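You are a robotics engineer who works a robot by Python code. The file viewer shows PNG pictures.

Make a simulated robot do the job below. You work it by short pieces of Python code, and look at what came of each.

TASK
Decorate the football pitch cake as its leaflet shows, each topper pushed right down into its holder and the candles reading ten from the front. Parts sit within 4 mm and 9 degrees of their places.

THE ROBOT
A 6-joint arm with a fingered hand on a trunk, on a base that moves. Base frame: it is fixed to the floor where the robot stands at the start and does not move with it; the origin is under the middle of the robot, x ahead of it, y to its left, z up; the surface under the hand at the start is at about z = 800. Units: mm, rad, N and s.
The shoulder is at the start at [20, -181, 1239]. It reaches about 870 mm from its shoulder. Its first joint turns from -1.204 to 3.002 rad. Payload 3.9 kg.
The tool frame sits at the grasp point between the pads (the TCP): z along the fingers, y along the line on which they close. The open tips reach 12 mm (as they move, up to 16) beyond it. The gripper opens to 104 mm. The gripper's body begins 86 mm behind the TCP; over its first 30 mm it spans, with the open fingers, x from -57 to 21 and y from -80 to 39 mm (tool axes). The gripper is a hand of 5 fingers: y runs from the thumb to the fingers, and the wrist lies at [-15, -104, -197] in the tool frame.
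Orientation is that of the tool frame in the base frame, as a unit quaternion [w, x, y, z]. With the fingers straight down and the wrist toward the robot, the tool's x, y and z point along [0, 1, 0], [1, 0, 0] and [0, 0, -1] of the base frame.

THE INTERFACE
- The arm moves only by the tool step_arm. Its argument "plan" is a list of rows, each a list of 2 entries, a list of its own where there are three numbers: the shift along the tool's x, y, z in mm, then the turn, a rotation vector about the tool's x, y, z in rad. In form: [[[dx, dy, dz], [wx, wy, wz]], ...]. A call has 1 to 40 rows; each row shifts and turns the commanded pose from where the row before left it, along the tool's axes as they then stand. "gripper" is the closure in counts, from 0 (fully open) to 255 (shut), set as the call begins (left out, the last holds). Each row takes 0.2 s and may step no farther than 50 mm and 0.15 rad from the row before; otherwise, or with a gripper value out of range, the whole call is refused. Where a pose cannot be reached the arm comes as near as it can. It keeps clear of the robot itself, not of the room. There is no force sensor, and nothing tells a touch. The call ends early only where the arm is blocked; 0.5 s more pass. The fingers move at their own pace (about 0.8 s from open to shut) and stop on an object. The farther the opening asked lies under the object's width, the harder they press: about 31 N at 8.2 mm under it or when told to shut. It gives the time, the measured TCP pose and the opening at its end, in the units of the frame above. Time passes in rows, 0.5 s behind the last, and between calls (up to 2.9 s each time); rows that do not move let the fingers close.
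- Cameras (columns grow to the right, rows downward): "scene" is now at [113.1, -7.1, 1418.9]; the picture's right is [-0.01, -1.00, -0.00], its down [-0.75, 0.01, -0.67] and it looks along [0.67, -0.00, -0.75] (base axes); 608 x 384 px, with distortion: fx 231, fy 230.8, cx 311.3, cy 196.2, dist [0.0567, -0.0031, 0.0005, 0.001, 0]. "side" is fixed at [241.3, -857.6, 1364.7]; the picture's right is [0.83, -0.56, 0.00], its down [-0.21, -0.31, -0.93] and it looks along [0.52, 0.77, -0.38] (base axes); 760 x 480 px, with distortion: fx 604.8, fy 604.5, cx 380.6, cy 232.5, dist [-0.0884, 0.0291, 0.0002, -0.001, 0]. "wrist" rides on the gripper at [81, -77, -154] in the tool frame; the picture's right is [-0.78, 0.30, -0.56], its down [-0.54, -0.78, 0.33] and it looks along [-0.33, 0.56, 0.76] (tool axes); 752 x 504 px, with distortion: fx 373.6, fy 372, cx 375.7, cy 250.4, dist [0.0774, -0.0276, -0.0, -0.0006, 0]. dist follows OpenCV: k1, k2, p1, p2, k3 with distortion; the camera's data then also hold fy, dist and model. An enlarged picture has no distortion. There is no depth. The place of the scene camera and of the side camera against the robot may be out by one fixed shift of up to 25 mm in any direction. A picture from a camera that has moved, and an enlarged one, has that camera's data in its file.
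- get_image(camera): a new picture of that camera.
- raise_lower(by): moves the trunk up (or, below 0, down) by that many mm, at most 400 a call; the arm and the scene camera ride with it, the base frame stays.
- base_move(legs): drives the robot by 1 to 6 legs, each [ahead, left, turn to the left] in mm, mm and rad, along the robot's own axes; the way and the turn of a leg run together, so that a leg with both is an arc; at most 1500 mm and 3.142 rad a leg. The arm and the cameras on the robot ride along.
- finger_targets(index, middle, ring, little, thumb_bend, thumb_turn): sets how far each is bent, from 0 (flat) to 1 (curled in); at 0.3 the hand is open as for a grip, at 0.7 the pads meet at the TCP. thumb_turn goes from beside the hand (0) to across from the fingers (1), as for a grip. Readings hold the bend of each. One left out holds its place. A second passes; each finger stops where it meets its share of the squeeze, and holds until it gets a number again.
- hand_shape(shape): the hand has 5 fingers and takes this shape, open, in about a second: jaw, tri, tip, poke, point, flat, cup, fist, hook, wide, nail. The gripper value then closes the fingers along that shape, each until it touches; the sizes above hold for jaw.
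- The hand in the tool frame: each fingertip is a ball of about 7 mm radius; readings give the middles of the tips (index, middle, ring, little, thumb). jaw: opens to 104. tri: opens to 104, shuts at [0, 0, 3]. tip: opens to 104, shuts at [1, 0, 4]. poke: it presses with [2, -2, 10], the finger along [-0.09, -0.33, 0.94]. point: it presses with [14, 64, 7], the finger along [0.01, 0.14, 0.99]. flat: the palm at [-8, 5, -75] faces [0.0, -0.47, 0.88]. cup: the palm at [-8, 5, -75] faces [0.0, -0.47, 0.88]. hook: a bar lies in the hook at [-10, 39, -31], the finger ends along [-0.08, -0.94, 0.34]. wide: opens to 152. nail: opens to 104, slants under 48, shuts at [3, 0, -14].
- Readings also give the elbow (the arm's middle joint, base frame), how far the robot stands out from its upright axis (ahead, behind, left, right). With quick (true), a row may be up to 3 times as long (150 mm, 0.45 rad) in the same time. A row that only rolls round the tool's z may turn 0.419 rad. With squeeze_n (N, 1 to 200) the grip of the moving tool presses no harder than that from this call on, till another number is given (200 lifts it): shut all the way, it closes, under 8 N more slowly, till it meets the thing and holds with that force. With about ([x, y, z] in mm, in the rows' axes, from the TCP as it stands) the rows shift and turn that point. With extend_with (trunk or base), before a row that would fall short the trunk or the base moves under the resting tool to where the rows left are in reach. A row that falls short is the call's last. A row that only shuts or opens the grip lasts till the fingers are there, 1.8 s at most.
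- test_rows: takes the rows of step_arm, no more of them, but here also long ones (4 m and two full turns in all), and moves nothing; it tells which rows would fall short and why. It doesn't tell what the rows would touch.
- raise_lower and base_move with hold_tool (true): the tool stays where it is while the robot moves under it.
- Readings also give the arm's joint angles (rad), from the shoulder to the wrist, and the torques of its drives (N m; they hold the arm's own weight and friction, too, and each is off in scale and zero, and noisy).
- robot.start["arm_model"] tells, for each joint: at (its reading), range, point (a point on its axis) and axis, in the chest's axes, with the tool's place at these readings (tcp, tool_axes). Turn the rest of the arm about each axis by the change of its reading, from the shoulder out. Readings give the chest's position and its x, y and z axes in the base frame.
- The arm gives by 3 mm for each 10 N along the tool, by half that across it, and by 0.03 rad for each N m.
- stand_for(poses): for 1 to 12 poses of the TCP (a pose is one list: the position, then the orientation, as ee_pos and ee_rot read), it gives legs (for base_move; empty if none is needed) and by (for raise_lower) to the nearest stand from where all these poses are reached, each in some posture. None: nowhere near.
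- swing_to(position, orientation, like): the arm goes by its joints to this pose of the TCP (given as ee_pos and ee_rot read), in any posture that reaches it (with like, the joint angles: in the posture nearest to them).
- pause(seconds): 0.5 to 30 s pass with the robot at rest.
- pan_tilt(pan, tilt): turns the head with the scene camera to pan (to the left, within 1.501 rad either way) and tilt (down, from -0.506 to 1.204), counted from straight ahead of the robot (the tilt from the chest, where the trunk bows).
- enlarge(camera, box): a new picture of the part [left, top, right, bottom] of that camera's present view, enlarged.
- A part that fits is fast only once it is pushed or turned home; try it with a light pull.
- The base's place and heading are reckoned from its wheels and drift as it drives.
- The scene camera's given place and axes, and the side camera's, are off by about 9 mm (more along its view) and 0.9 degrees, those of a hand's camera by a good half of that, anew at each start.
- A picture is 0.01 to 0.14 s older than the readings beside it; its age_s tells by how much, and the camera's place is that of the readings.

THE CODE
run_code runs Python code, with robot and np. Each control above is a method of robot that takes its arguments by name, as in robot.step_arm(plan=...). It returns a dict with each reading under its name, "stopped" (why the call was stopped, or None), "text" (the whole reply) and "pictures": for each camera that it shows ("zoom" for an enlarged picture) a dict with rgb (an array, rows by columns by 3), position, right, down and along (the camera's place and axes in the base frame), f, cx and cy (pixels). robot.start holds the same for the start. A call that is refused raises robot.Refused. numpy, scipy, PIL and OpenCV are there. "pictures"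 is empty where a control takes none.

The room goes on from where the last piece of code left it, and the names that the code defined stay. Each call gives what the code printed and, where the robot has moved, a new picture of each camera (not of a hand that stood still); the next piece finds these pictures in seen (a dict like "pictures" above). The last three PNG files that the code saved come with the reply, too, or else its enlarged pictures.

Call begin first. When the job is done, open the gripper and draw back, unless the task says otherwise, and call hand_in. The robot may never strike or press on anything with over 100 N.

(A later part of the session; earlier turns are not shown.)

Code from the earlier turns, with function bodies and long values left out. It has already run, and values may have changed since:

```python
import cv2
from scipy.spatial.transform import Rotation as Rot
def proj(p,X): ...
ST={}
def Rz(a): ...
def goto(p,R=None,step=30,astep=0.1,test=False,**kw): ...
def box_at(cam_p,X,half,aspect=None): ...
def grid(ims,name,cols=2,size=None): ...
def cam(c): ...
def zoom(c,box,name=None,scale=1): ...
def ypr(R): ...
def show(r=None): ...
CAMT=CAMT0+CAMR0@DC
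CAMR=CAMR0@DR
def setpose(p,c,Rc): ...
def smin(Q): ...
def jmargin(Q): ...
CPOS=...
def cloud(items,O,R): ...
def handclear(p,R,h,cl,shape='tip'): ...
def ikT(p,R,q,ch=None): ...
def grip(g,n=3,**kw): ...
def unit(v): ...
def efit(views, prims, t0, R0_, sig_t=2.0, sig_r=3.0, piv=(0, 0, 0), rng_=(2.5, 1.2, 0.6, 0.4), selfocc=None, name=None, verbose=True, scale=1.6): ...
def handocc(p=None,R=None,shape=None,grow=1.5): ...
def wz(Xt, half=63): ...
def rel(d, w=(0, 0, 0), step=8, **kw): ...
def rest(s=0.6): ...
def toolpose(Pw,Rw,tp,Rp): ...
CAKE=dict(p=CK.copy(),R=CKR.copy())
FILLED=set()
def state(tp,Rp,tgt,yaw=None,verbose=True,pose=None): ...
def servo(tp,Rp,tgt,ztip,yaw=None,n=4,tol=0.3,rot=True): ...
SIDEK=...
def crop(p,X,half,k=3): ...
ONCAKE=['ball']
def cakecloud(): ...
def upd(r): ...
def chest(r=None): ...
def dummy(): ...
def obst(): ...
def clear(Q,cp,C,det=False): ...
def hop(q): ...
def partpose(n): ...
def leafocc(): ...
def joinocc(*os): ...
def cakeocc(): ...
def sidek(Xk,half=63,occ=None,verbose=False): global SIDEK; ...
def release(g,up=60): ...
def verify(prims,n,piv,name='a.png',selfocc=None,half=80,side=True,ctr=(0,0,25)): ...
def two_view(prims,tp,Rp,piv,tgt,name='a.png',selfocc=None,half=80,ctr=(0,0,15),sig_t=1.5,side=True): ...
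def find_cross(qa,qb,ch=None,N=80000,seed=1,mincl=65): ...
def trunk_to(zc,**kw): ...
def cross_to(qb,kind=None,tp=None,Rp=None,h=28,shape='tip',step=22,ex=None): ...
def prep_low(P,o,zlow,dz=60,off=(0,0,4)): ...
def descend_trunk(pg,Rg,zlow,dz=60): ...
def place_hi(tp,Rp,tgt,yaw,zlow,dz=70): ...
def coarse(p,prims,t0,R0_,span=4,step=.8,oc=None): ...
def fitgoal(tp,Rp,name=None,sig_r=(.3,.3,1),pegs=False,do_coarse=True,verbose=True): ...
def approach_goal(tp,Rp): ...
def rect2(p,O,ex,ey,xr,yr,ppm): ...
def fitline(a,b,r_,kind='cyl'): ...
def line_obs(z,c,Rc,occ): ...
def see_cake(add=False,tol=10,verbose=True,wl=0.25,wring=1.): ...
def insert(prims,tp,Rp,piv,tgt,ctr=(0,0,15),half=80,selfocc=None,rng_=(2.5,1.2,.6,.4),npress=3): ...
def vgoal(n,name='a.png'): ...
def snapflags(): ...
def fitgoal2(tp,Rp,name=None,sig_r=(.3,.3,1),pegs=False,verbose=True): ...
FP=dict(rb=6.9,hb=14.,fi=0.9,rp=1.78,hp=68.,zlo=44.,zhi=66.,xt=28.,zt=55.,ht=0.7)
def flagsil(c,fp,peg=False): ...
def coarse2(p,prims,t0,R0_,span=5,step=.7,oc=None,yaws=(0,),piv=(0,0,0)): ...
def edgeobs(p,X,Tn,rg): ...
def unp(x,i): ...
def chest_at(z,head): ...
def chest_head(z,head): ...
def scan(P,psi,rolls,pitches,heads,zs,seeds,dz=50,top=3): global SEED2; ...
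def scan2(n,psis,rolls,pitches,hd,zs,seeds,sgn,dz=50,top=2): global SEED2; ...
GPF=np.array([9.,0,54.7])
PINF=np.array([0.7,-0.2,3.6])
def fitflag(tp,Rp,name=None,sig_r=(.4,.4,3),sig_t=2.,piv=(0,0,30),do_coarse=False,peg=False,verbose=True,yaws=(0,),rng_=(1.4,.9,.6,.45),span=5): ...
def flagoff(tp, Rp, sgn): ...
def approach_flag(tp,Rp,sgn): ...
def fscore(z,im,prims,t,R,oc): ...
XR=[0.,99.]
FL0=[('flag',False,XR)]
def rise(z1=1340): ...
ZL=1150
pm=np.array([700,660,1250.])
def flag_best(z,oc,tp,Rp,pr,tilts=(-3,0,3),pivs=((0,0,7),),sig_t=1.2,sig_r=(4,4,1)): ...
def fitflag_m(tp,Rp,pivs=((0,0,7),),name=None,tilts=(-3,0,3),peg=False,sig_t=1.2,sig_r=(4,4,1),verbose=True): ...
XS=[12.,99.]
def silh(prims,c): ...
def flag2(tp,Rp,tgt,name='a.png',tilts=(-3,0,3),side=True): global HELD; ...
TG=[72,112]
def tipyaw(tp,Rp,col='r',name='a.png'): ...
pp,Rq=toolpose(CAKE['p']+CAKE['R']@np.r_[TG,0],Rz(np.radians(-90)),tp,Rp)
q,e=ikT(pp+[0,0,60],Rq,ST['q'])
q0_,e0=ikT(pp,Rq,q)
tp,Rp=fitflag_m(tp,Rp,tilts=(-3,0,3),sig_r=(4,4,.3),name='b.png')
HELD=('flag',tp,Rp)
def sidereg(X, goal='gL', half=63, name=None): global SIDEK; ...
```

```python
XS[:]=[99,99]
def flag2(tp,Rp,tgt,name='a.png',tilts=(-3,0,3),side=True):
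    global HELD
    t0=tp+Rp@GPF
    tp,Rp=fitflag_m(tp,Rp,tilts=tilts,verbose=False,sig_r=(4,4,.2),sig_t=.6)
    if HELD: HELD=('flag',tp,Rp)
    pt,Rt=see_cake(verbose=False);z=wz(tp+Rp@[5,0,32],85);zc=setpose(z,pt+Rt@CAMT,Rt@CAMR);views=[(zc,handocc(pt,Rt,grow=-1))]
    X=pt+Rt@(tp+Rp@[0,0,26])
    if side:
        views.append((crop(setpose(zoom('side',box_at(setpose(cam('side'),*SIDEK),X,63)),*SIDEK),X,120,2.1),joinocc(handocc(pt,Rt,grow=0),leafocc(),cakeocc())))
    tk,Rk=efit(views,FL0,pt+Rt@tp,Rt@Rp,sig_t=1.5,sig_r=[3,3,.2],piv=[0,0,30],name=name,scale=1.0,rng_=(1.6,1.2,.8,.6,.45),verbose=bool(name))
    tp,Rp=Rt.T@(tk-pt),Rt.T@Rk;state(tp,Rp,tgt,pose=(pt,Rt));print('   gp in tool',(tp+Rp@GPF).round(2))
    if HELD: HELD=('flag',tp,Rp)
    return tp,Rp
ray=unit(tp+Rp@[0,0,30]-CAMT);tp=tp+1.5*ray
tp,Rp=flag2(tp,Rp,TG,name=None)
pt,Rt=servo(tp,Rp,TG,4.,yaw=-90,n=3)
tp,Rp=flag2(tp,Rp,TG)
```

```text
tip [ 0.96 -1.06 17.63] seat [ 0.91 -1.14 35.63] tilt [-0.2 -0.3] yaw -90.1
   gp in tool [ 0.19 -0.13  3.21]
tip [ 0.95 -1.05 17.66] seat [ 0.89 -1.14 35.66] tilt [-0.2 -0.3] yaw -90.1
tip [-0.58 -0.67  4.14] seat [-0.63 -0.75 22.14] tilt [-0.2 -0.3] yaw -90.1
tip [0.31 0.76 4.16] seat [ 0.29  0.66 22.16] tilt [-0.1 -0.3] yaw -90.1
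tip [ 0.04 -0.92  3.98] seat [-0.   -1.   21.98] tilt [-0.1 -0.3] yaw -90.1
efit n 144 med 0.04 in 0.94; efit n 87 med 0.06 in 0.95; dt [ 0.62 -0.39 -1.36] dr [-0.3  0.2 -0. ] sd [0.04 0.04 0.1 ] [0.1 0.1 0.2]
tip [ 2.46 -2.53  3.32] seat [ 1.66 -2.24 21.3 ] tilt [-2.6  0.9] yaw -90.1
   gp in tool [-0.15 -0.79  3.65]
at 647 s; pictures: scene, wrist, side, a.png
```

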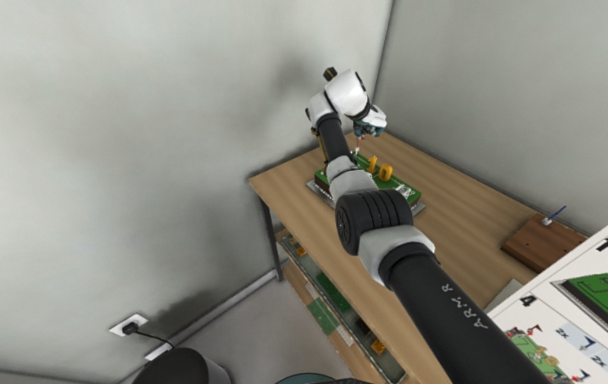

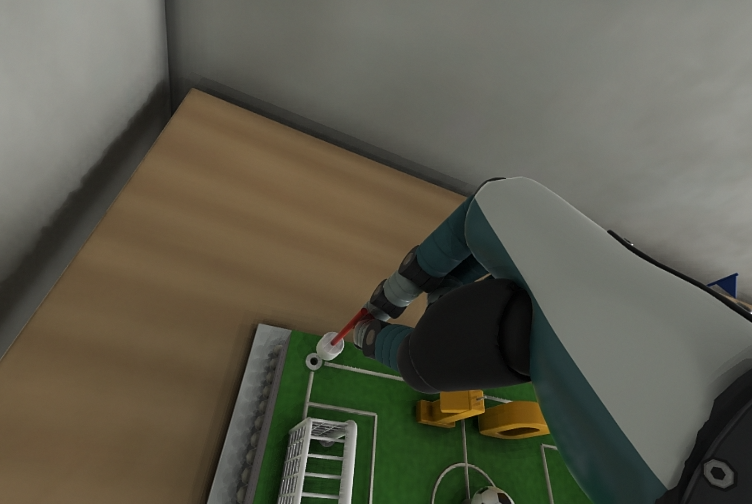

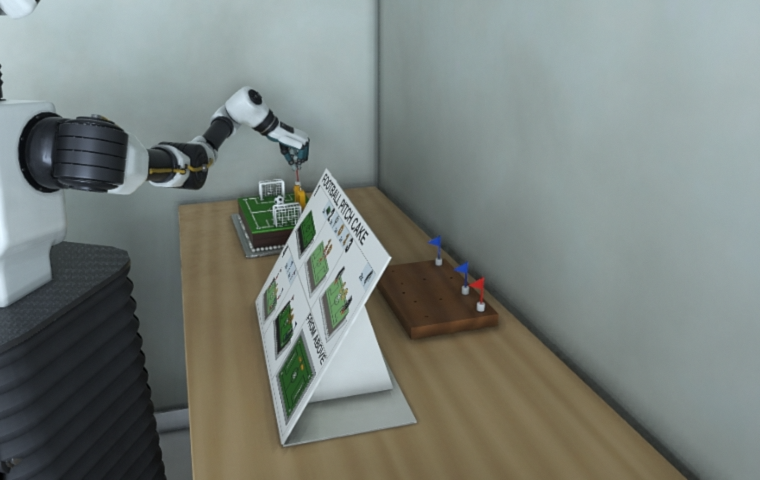

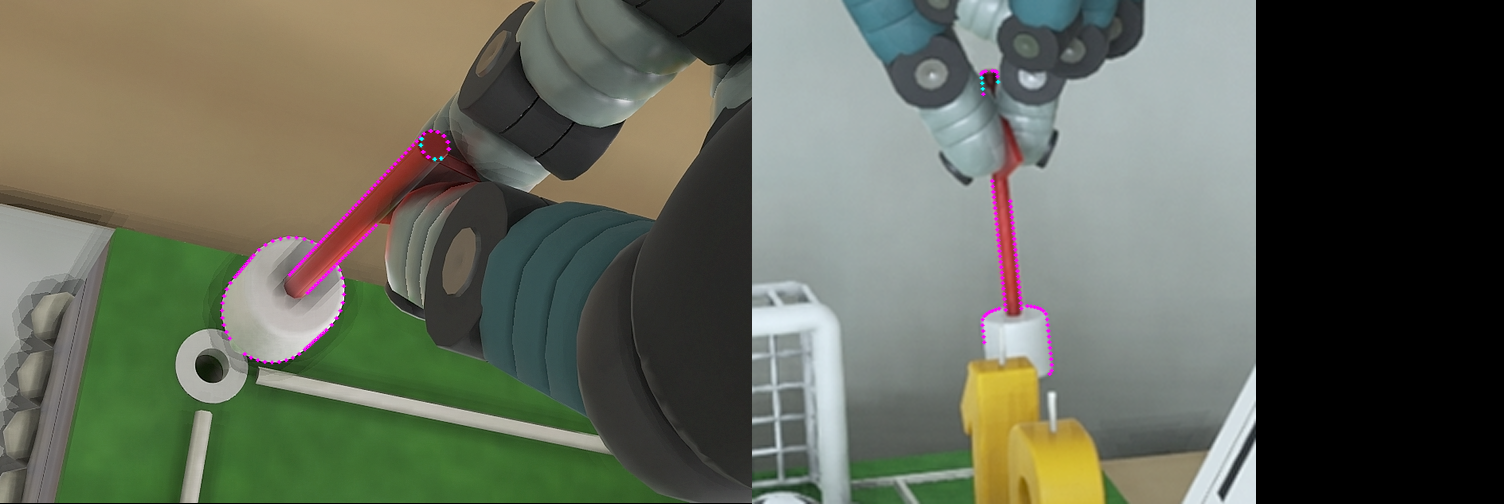

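```python
for i in range(8):
    upd(robot.pause(seconds=1.0))
    t1,R1=fitflag_m(tp,Rp,tilts=(-3,0,3),verbose=False,sig_r=(4,4,.2),sig_t=.5)
    print(ST['r']['time'] if 'time' in ST['r'] else '',(t1+R1@GPF).round(2),(t1+R1@[0,0,-18]).round(2),np.array(ST['r']['fingertips'])[[0,4]].tolist())
dummy()
```

```text
647.6 [-0.02 -0.97  3.38] [-9.53 -5.21 75.89] [[1.5, 1.9, 3.6], [0.5, -7.2, 3.0]]
648.6 [-0.01 -0.97  3.37] [-9.53 -5.21 75.88] [[1.5, 1.9, 3.6], [0.5, -7.2, 3.0]]
649.6 [-0.01 -0.97  3.37] [-9.54 -5.21 75.88] [[1.5, 1.9, 3.6], [0.5, -7.2, 3.0]]
650.6 [-0.01 -0.97  3.37] [-9.53 -5.21 75.88] [[1.5, 1.9, 3.6], [0.5, -7.2, 3.0]]
651.6 [-0.01 -0.97  3.37] [-9.53 -5.21 75.88] [[1.5, 1.9, 3.6], [0.5, -7.2, 3.0]]
652.6 [-0.02 -0.97  3.38] [-9.54 -5.2  75.89] [[1.5, 1.9, 3.6], [0.5, -7.2, 3.0]]
653.6 [-0.02 -0.97  3.38] [-9.53 -5.21 75.89] [[1.5, 1.9, 3.6], [0.5, -7.2, 3.0]]
654.6 [-0.01 -0.97  3.37] [-9.52 -5.21 75.88] [[1.5, 1.9, 3.6], [0.5, -7.2, 3.0]]
at 655 s; pictures: scene, wrist, side, z.png
```

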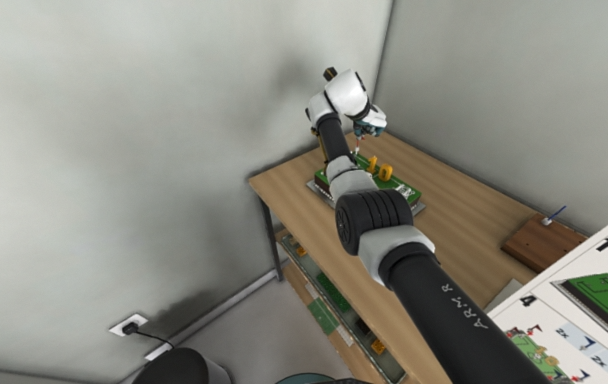

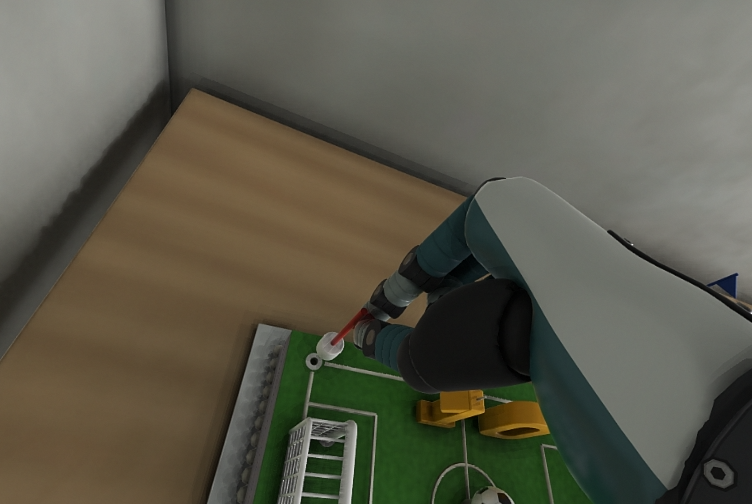

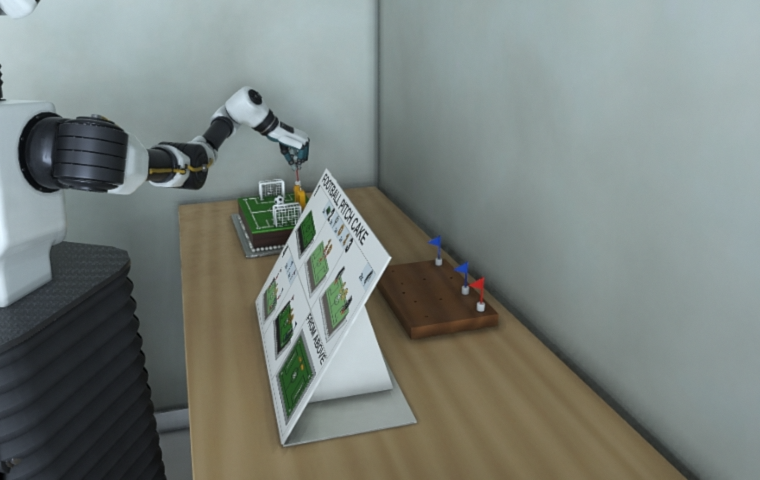

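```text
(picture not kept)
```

```python
def ftrack(tp,Rp,name=None,tilts=(-3,0,3)):
    # wrist-only refit, keeping the grasp point's depth along the view ray
    g0=tp+Rp@GPF;t1,R1=fitflag_m(tp,Rp,tilts=tilts,verbose=False,sig_r=(4,4,.2),sig_t=.5,name=name)
    return t1,R1
def fservo(tp,Rp,tgt,ztip,yaw,n=4,tol=.5,rtol=1.0,side=True):
    global HELD
    for i in range(n+1):
        tp,Rp=flag2(tp,Rp,tgt,name=None,side=side);pt,Rt,seat,tip,Rw=state(tp,Rp,tgt,verbose=False)
        d=np.array([0,0,ztip])-tip;dR=Rz(np.radians(yaw))@Rw.T;wv=np.degrees(Rot.from_matrix(dR).as_rotvec())
        if np.linalg.norm(wv)<rtol: wv=np.zeros(3);dR=np.eye(3)
        if i==n or (np.linalg.norm(d[:2])<tol and abs(d[2])<1.0 and not wv.any()): break
        arm=pt-(tip+np.r_[tgt,0]);d=d*(1 if np.linalg.norm(d)>2 else .7)+dR@arm-arm
        rel(CAKE['R']@d,CAKE['R']@wv,step=4);rest()
    return tp,Rp
tp,Rp=fservo(tp,Rp,TG,3.,-90)
tipyaw(tp,Rp,name='b.png');tp,Rp=flag2(tp,Rp,TG)
```

```text
tip [ 2.47 -2.52  3.37] seat [ 1.66 -2.22 21.34] tilt [-2.6  0.9] yaw -90.1
   gp in tool [-0.16 -0.79  3.64]
tip [0.31 0.36 3.8 ] seat [ 0.32  0.36 21.8 ] tilt [0. 0.] yaw -90.1
   gp in tool [-0.23 -0.75  3.79]
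pole offset px 0.6
model yaw -90.1 view az -101.7
efit n 144 med 0.05 in 0.92; efit n 87 med 0.06 in 0.98; dt [ 0.15 -0.1  -0.37] dr [-0.1  0.1  0. ] sd [0.04 0.04 0.09] [0.1 0.1 0.2]
tip [0.31 0.37 3.8 ] seat [ 0.32  0.37 21.8 ] tilt [ 0. -0.] yaw -90.1
   gp in tool [-0.22 -0.75  3.79]
at 656 s; pictures: scene, wrist, side, b.png, a.png
```

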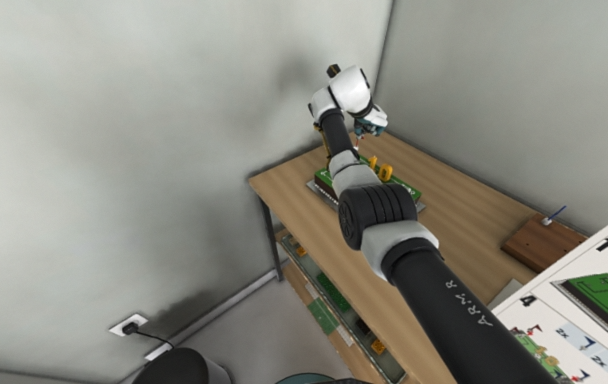

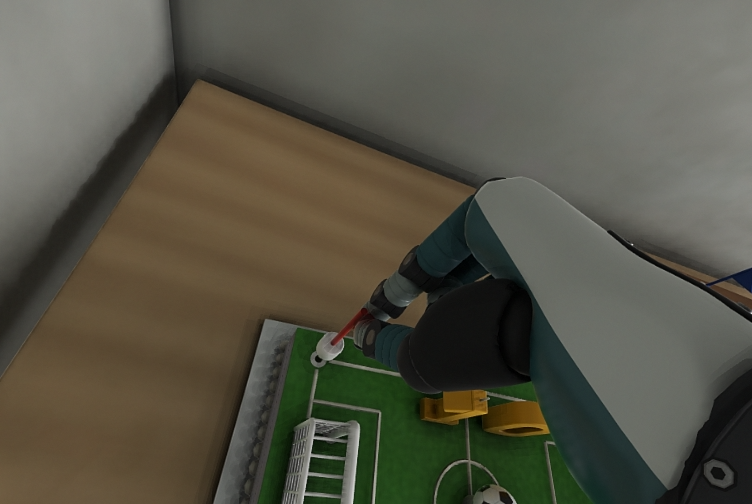

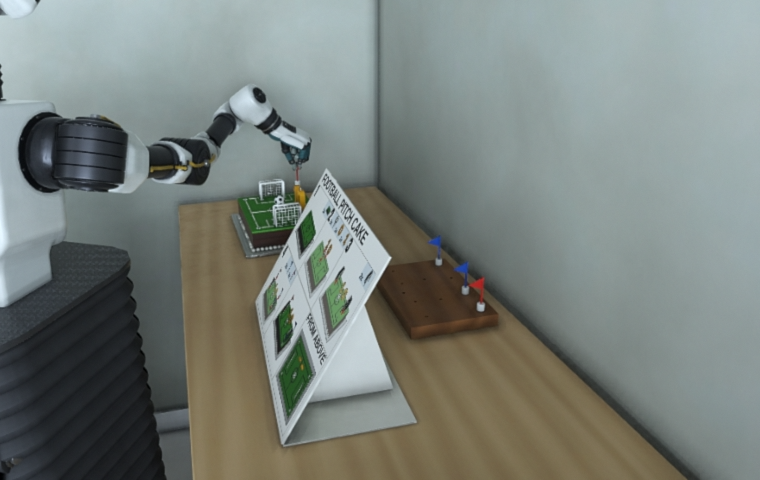

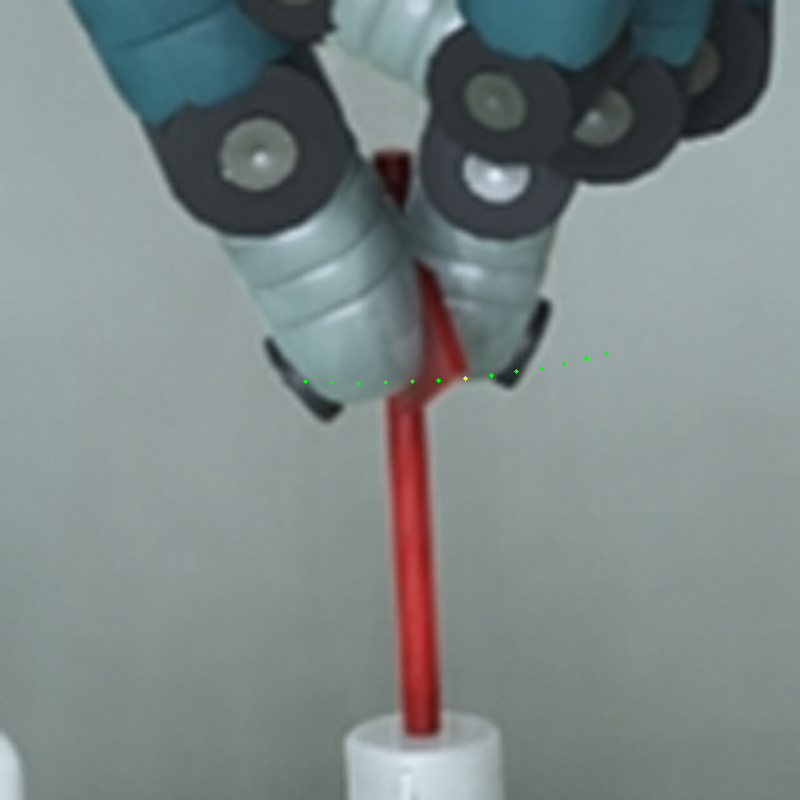

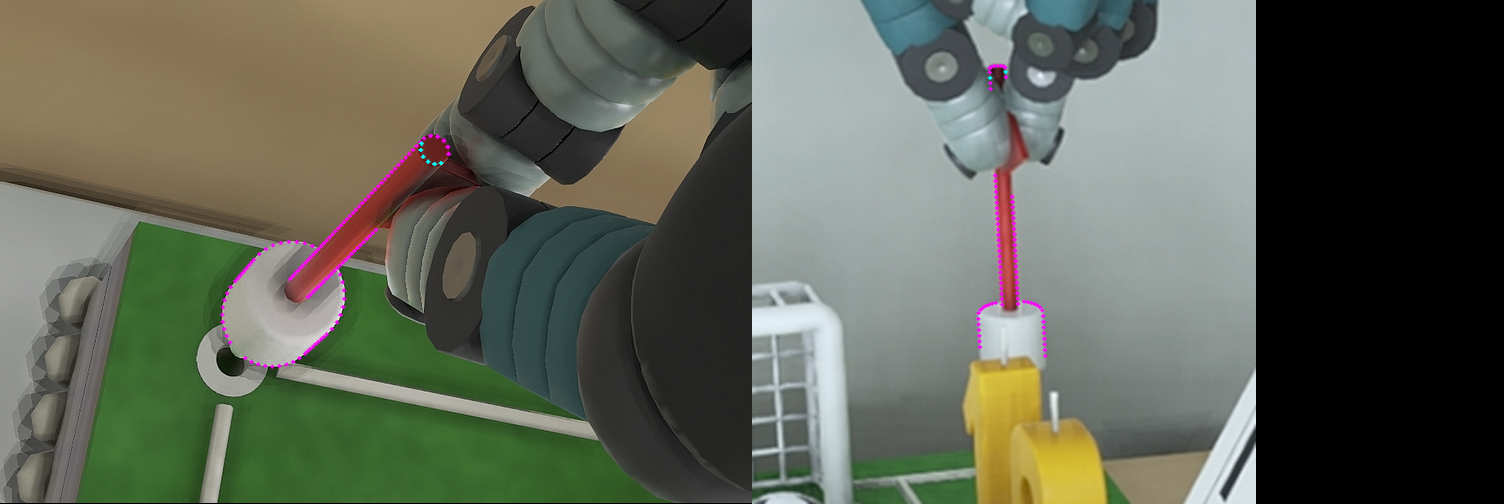

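```python
def finsert(tp,Rp,tgt,side=True,zs=(15.,9.,3.,0.5)):
    def look(tp,Rp):
        tp,Rp=flag2(tp,Rp,tgt,name=None,side=side);pt,Rt,seat,tip,Rw=state(tp,Rp,tgt,verbose=False);print('      tq',ST['r']['joint torques'][0],ST['r']['joint torques'][3]);return tp,Rp,seat,tip,Rw
    tp,Rp,seat,tip,Rw=look(tp,Rp);g0=tp+Rp@GPF
    for zt in zs:
        m=tip if seat[2]>17 else seat+Rw@[0,0,GPF[2]]
        rel(CAKE['R']@np.array([-m[0]*.6,-m[1]*.6,zt-seat[2]]),step=1.5);rest();tp,Rp,seat,tip,Rw=look(tp,Rp)
        if np.linalg.norm(tp+Rp@GPF-g0)>2.2 or np.degrees(np.hypot(*Rw[:2,2]))>4.5 or seat[2]-zt>2.2: print('not going in freely');return False,tp,Rp
    return True,tp,Rp
FILLED.add('BL');pose=see_cake()
ok,tp,Rp=finsert(tp,Rp,TG);print(ok)
tipyaw(tp,Rp,name='b.png');tp,Rp=flag2(tp,Rp,TG)
```

```text
holders [] lines 83 rms 0.07 tool [ 72.8  102.53  80.23] cake at [678.6 651.9 857.6] drot [ 0.05 -0.1   0.05]
tip [0.3  0.35 3.81] seat [ 0.31  0.35 21.81] tilt [0. 0.] yaw -90.1
   gp in tool [-0.21 -0.75  3.76]
      tq 20.99 6.82
tip [-0.86  0.64 -2.27] seat [-0.45  0.45 15.73] tilt [ 1.3 -0.6] yaw -90.1
   gp in tool [-0.35 -0.24  3.31]
      tq 20.98 7.06
tip [-0.88  0.42 -8.55] seat [-0.66  0.23  9.45] tilt [ 0.7 -0.6] yaw -90.1
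   gp in tool [-0.34 -0.25  3.32]
      tq 20.89 7.57
tip [ -0.94   0.93 -16.14] seat [-0.65  0.74  1.86] tilt [ 0.9 -0.6] yaw -90.1
   gp in tool [-0.17 -0.43  2.97]
      tq 20.27 7.14
tip [ -0.94   0.78 -17.26] seat [-0.59  0.8   0.74] tilt [1.1 0.1] yaw -90.1
   gp in tool [-0.12 -0.46  2.88]
      tq 20.37 6.87
True
pole offset px 0.8
model yaw -90.1 view az -101.6
efit n 145 med 0.05 in 0.93; efit n 24 med 0.10 in 0.96; dt [ 0.13 -0.09 -0.37] dr [-0.1  0.  -0. ] sd [0.06 0.05 0.18] [0.1 0.1 0.2]
tip [ -0.96   0.79 -17.2 ] seat [-0.61  0.81  0.79] tilt [1.1 0.1] yaw -90.1
   gp in tool [-0.09 -0.5   2.8 ]
at 662 s; pictures: scene, wrist, side, b.png, a.png
```

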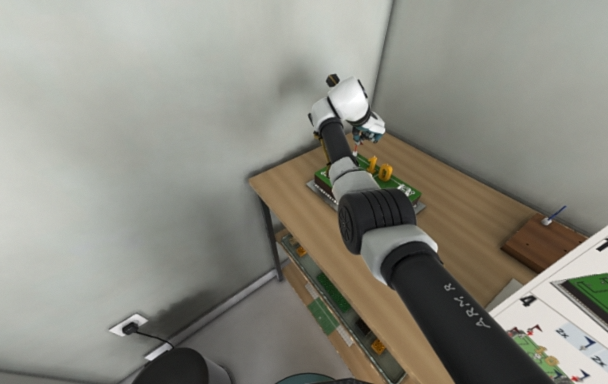

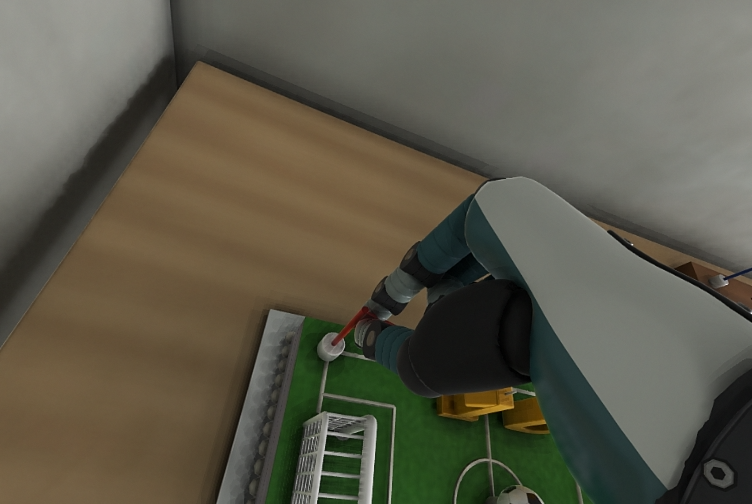

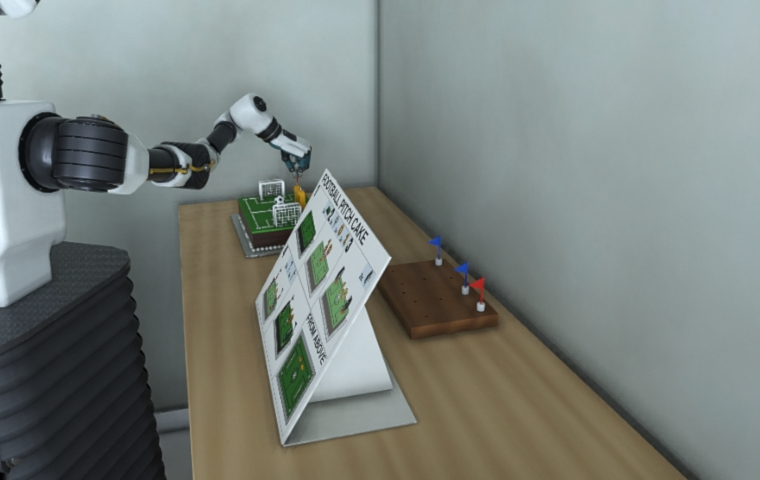

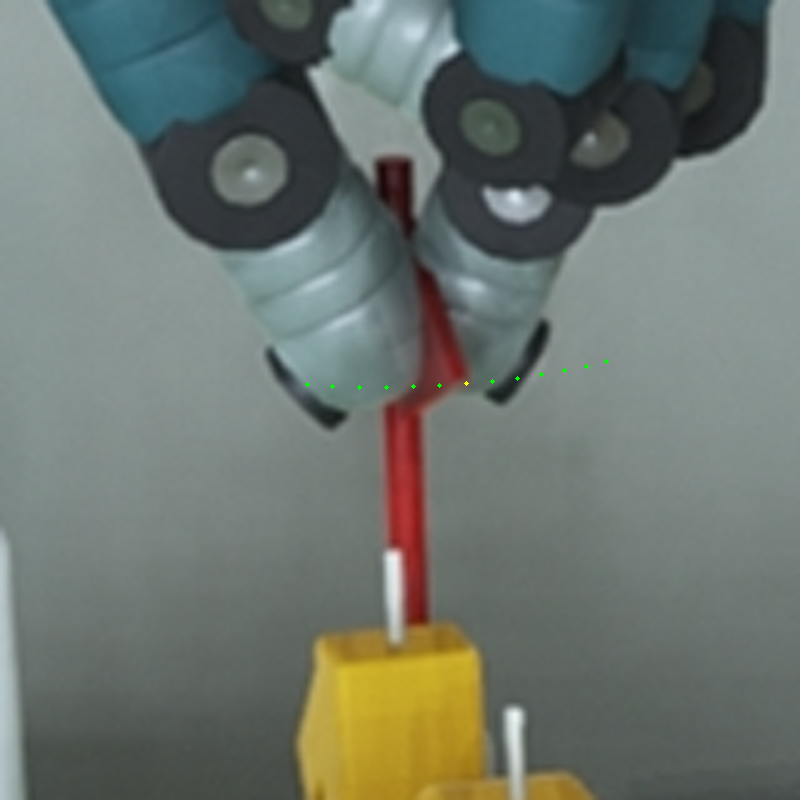

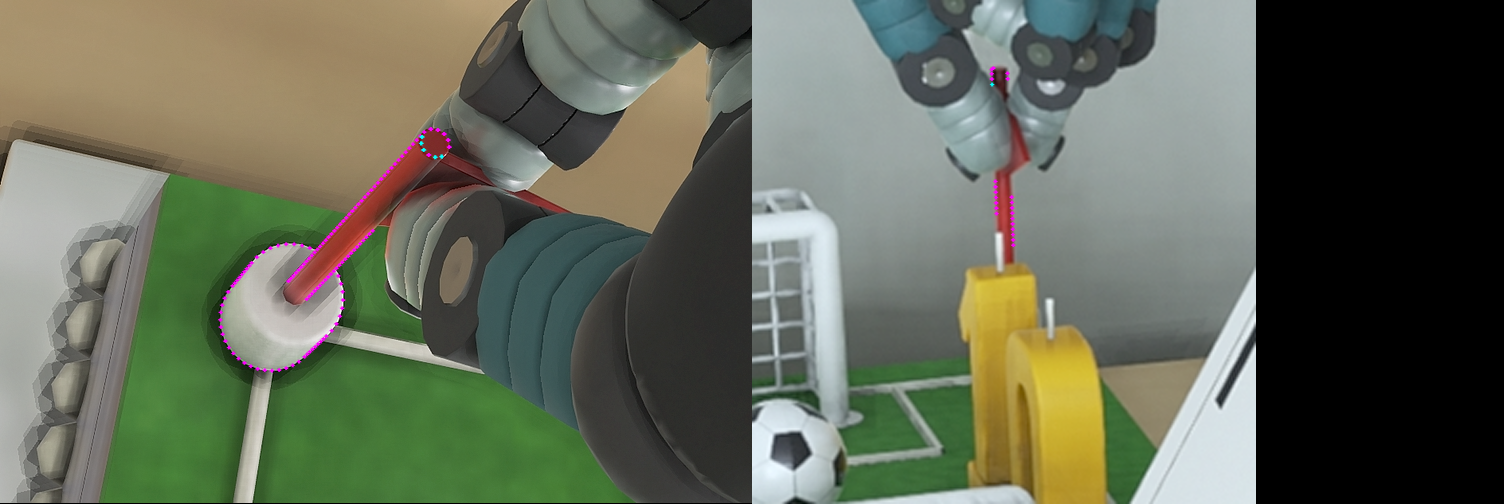

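```python
def fpress(tp,Rp,tgt,side=True,n=4):
    last=state(tp,Rp,tgt,verbose=False)[2][2];tq0=ST['r']['joint torques'][0]
    for k in range(n):
        rel([0,0,-1.0],step=1.);rest();tp,Rp=flag2(tp,Rp,tgt,name=None,side=side);pt,Rt,seat,tip,Rw=state(tp,Rp,tgt,verbose=False)
        tq=ST['r']['joint torques'][0];print('      tool z %.2f'%pt[2],'tq',tq,ST['r']['joint torques'][3])
        if tq0-tq>1.3 or np.degrees(np.hypot(*Rw[:2,2]))>3: break
    return tp,Rp
tp,Rp=fpress(tp,Rp,TG,n=3)
tipyaw(tp,Rp,name='b.png')
```

```text
tip [ -0.87   0.74 -18.43] seat [-0.65  0.76 -0.43] tilt [0.7 0.1] yaw -90.1
   gp in tool [-0.06 -0.51  2.78]
      tool z 56.98 tq 20.79 7.59
tip [ -0.85   0.73 -18.47] seat [-0.64  0.75 -0.47] tilt [0.7 0.1] yaw -90.1
   gp in tool [-0.1  -0.48  2.83]
      tool z 57.01 tq 20.82 7.7
tip [ -0.69   0.97 -19.17] seat [-0.49  0.83 -1.17] tilt [ 0.6 -0.4] yaw -90.1
   gp in tool [ 0.08 -0.59  2.23]
      tool z 55.48 tq 19.4 6.3
pole offset px 4.7
model yaw -90.1 view az -101.6
at 666 s; pictures: scene, wrist, side, b.png
```

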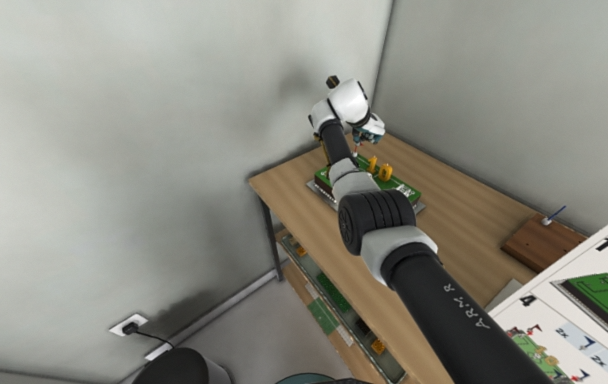

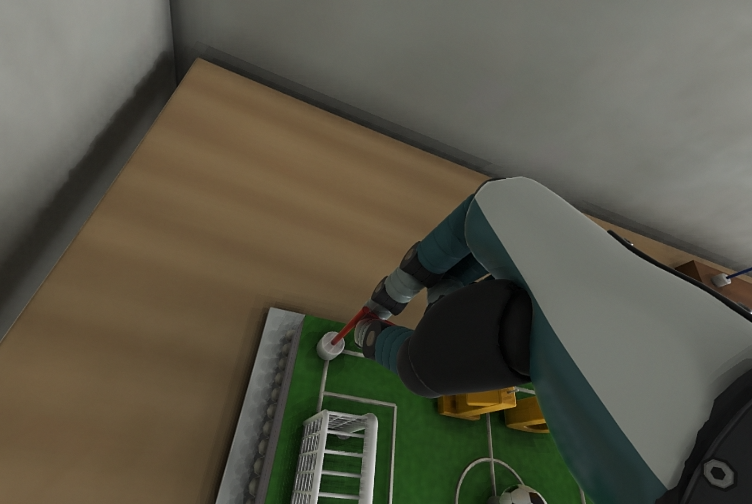

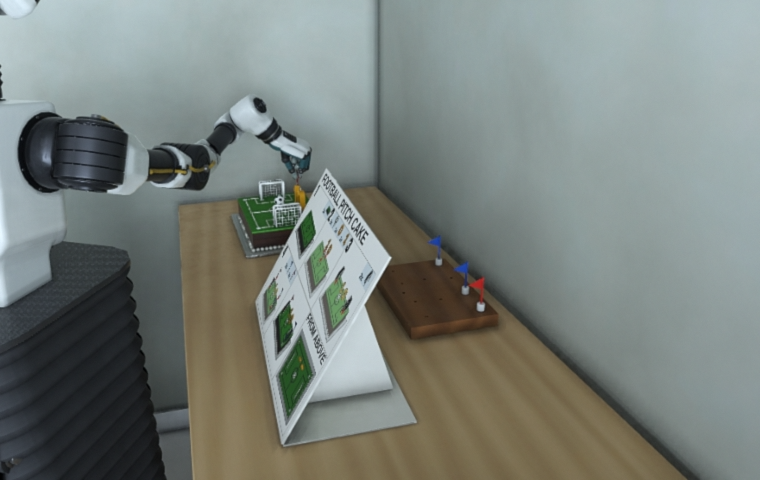

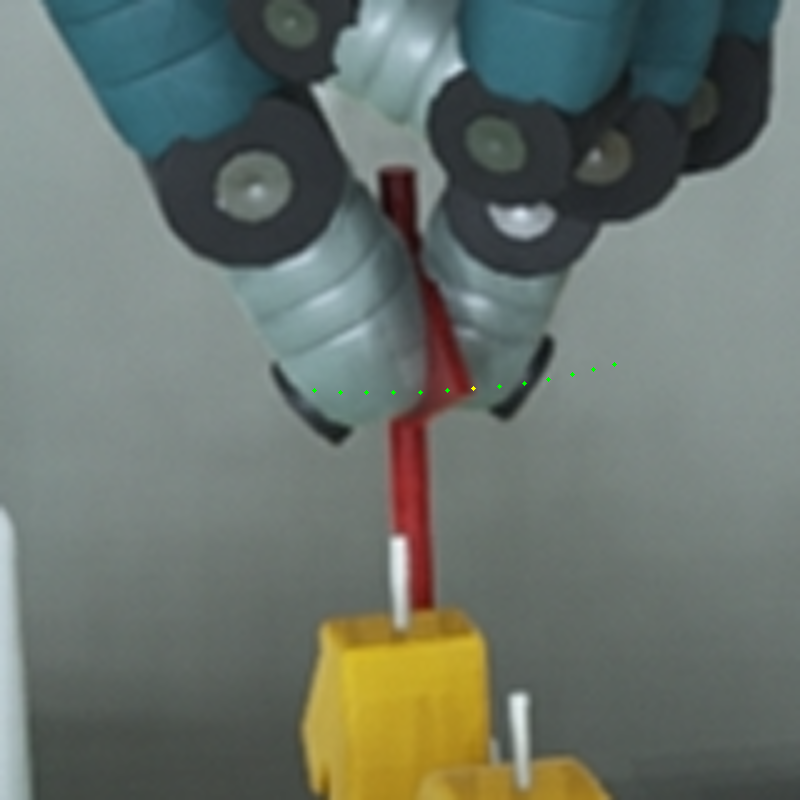

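```python
rel([0,0,0.8],step=1.);rest()
grip(240,3);grip(205,4);rest();show();HELD=None
XR[:]=[0,99];XS[:]=[99,99]
def vflag(n,name='a.png',yaws=(-20,-10,0,10,20),side=False):
    k,x_,y_,a=CPOS[n];XR[:]=[0,99]
    pt,Rt=see_cake(verbose=False);O=np.array([x_,y_,-.4]);Rw=Rz(np.radians(a));t,R=Rt.T@(O-pt),Rt.T@Rw
    z=wz(t+R@[5,0,32],85);oc=handocc(grow=1.);im=np.sqrt(cv2.GaussianBlur(z['rgb'].astype(np.float32),(0,0),1.)+8);res=[]
    for yw in yaws:
        t1,R1=efit([(z,oc)],FL0,t,R@Rz(np.radians(yw)),sig_t=.8,sig_r=[2,2,10],piv=[0,0,0],rng_=(1.8,1.2,.7),verbose=False);res.append((fscore(z,im,FL0,t1,R1,oc),t1,R1))
    res.sort(key=lambda r:-r[0]);t1,R1=efit([(z,oc)],FL0,*res[0][1:],sig_t=.8,sig_r=[2,2,10],piv=[0,0,0],rng_=(.6,.45),name=name,scale=1.3)
    state(t1,R1,[x_,y_],pose=(pt,Rt));return t1,R1
t1,R1=vflag('BL');tipyaw(t1,R1,name='b.png')
```

```text
t 670.6 p [749.6 756.9 911.9] ypr [-11.8   1.8  14.4] open 20.0 q [ 1.27 -0.12  0.    0.6  -0.65 -1.35  1.4 ] cz 1148.2
efit n 189 med 0.04 in 0.94; dt [ 0.07 -0.07 -0.14] dr [ 0. -0.  0.] sd [0.25 0.21 0.6 ] [0.1 0.1 0.3]
tip [ -0.96   0.96 -18.45] seat [-0.94  0.94 -0.45] tilt [ 0.1 -0.1] yaw -90.6
pole offset px 3.7
model yaw -90.7 view az -101.6
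at 671 s; pictures: scene, wrist, side, a.png, b.png
```

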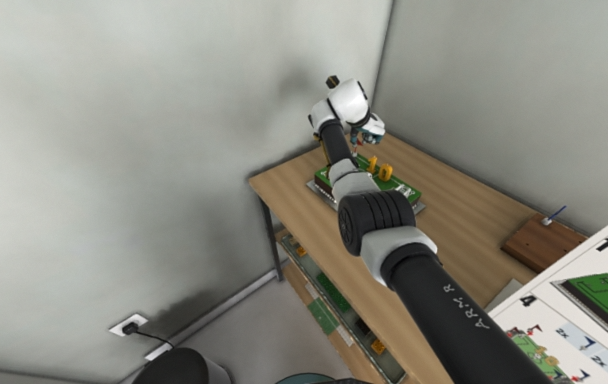

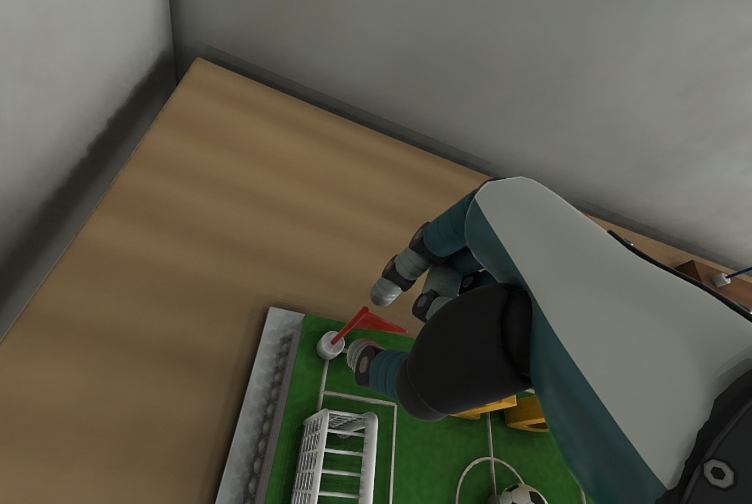

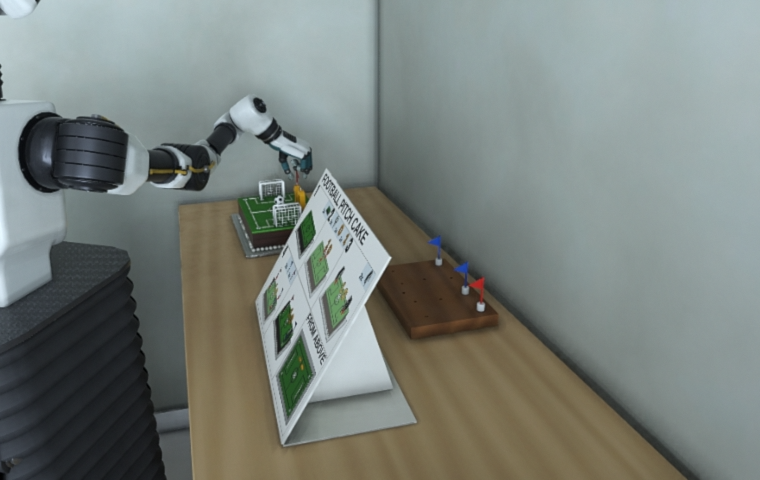

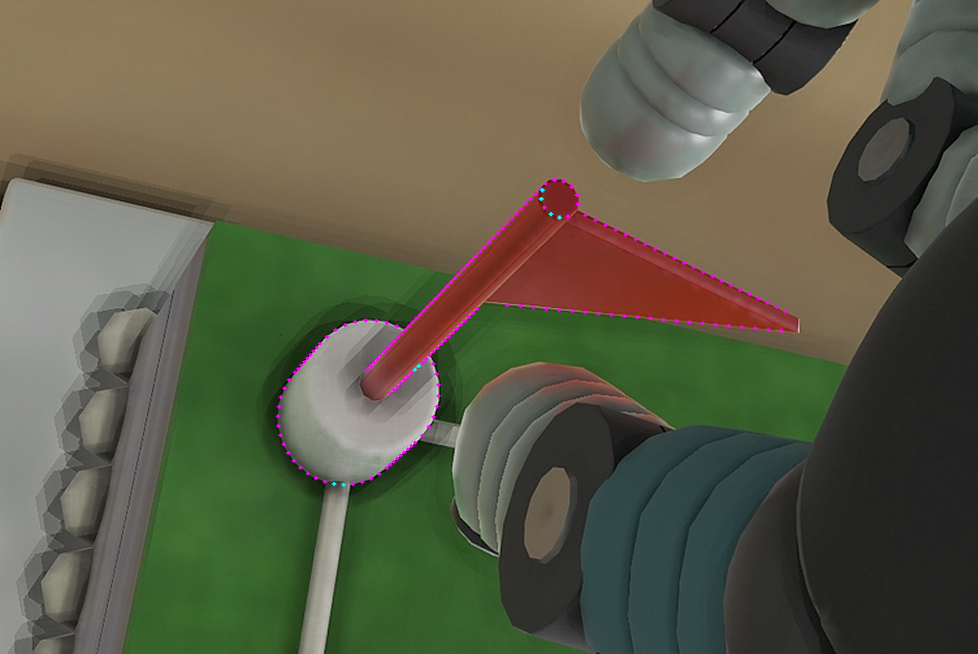

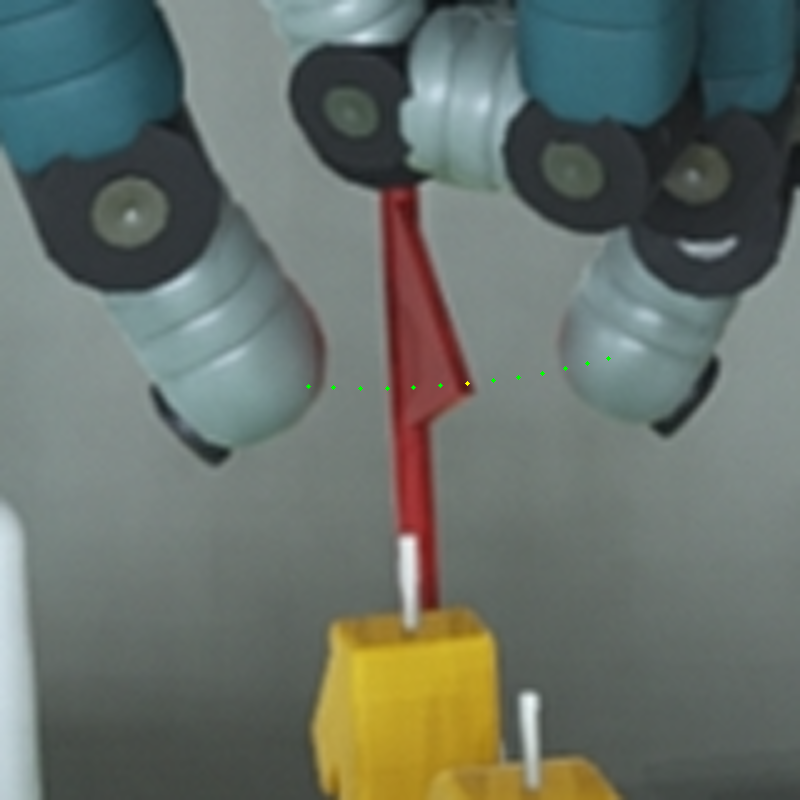

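```python
rel([0,0,24],step=3);rel([0,0,60],step=12);rest();ONCAKE.append('BL');OB=obst()
t1,R1=vflag('BL',name='a.png')
goto(ST['p']+[0,0,60],ST['R'],15);goto(pm+[0,0,ZL-1340],ST['R'],15);rise()
grip(184,3)
N='R1';O,Rw=partpose(N)
for o,zl in(((-85,0,14.5),1240),((-85,0,14.5),1215),((-88,0,16),1215),((-88,0,16),1240),((-90,0,17),1225)):
    print(zl);Pg=O+Rz(np.radians(o[0]-90))@GPF;pg,Rg,qhi=prep_low(Pg,o,zl,off=PINF)
```

```text
efit n 176 med 0.06 in 0.93; dt [ 0.09 -0.08 -0.25] dr [-0.  0.  0.] sd [0.26 0.18 0.68] [0.1 0.1 0.4]
tip [ -0.88   0.79 -18.15] seat [-0.89  0.83 -0.15] tilt [-0.   0.1] yaw -90.9
t 679.8 p [ 700.1  660.7 1125.8] ypr [-11.9   2.   14.6] open 20.0 q [ 1.17 -0.14  0.    1.24 -0.68 -1.84  1.03] cz 1211.4
t 681.2 p [ 700.7  660.4 1189.6] ypr [-11.9   2.   14.6] open 20.0 q [ 1.15 -0.13  0.    1.18 -0.67 -1.81  1.06] cz 1278.3
t 682.6 p [ 700.9  659.5 1250.1] ypr [-11.9   2.   14.6] open 20.0 q [ 1.13 -0.13  0.    1.17 -0.66 -1.79  1.07] cz 1341.8
1240
(-85, 0, 14.5) score 36 leaf 36 wall 27 smin 17 jm 0.13 [-1.02  1.9   0.    1.28  1.43 -0.98  2.73]
[[1240.0, 0.0, 55.0, 26.9, 125.5, 17.3, 0.4], [1260.3, 0.0, 61.0, 26.9, 145.9, 20.1, 0.4], [1280.6, 0.0, 70.6, 26.9, 166.2, 22.4, 0.4], [1301.0, 0.0, 83.0, 26.9, 186.5, 24.4, 0.4], [1321.3, 0.0, 97.3, 26.9, 206.8, 26.2, 0.4], [1341.6, 0.0, 113.0, 26.9, 227.1, 27.8, 0.4]]
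1215
[[1215.0, 127.1, 24.4, 70.0, 107.3, 4.4, 0.0], [1240.3, 154.7, 36.4, 73.5, 139.9, 7.1, 0.0], [1265.6, 172.2, 51.5, 63.6, 155.3, 23.4, 0.0], [1291.0, 131.8, 80.4, 64.7, 191.3, 12.2, 0.0], [1316.3, 165.6, 108.5, 70.2, 223.8, 0.2, 0.0], [1341.6, 165.6, 129.7, 71.0, 250.2, 0.0, 0.0]]
1215
[[1215.0, 126.8, 21.9, 68.9, 111.1, 0.1, 0.0], [1240.3, 145.0, 41.9, 71.5, 142.0, 4.4, 0.0], [1265.6, 141.5, 70.0, 69.3, 169.7, 0.3, 0.0], [1291.0, 145.4, 88.1, 68.5, 197.4, 2.1, 0.0], [1316.3, 155.7, 108.3, 68.9, 224.3, 2.3, 0.0], [1341.6, 149.1, 129.0, 66.9, 250.1, 7.0, 0.0]]
1240
(-88, 0, 16) score 35 leaf 35 wall 27 smin 21 jm 0.11 [-1.05  1.92  0.    1.28  1.45 -0.98  2.79]
[[1240.0, 0.0, 53.7, 27.1, 124.2, 21.2, 0.3], [1260.3, 0.0, 59.7, 27.1, 144.5, 23.4, 0.3], [1280.6, 0.0, 69.3, 27.1, 164.8, 25.3, 0.3], [1301.0, 0.0, 81.6, 27.1, 185.2, 27.0, 0.3], [1321.3, 0.0, 95.9, 27.1, 205.5, 28.5, 0.3], [1341.6, 0.0, 111.6, 27.1, 225.8, 29.8, 0.3]]
1225
(-90, 0, 17) score 30 leaf 33 wall 27 smin 12 jm 0.20 [-0.92  1.87  0.    1.31  1.38 -1.08  2.81]
[[1225.0, 0.0, 48.2, 27.3, 123.3, 12.1, 0.4], [1248.3, 0.0, 61.5, 27.3, 146.6, 18.5, 0.3], [1271.6, 0.0, 72.6, 27.4, 169.9, 21.4, 0.3], [1295.0, 0.0, 87.2, 27.4, 193.2, 23.8, 0.3], [1318.3, 0.0, 104.2, 27.4, 216.5, 25.9, 0.3], [1341.6, 0.0, 122.8, 27.4, 239.9, 27.8, 0.3]]
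at 688 s; pictures: scene, wrist, side, a.png
```

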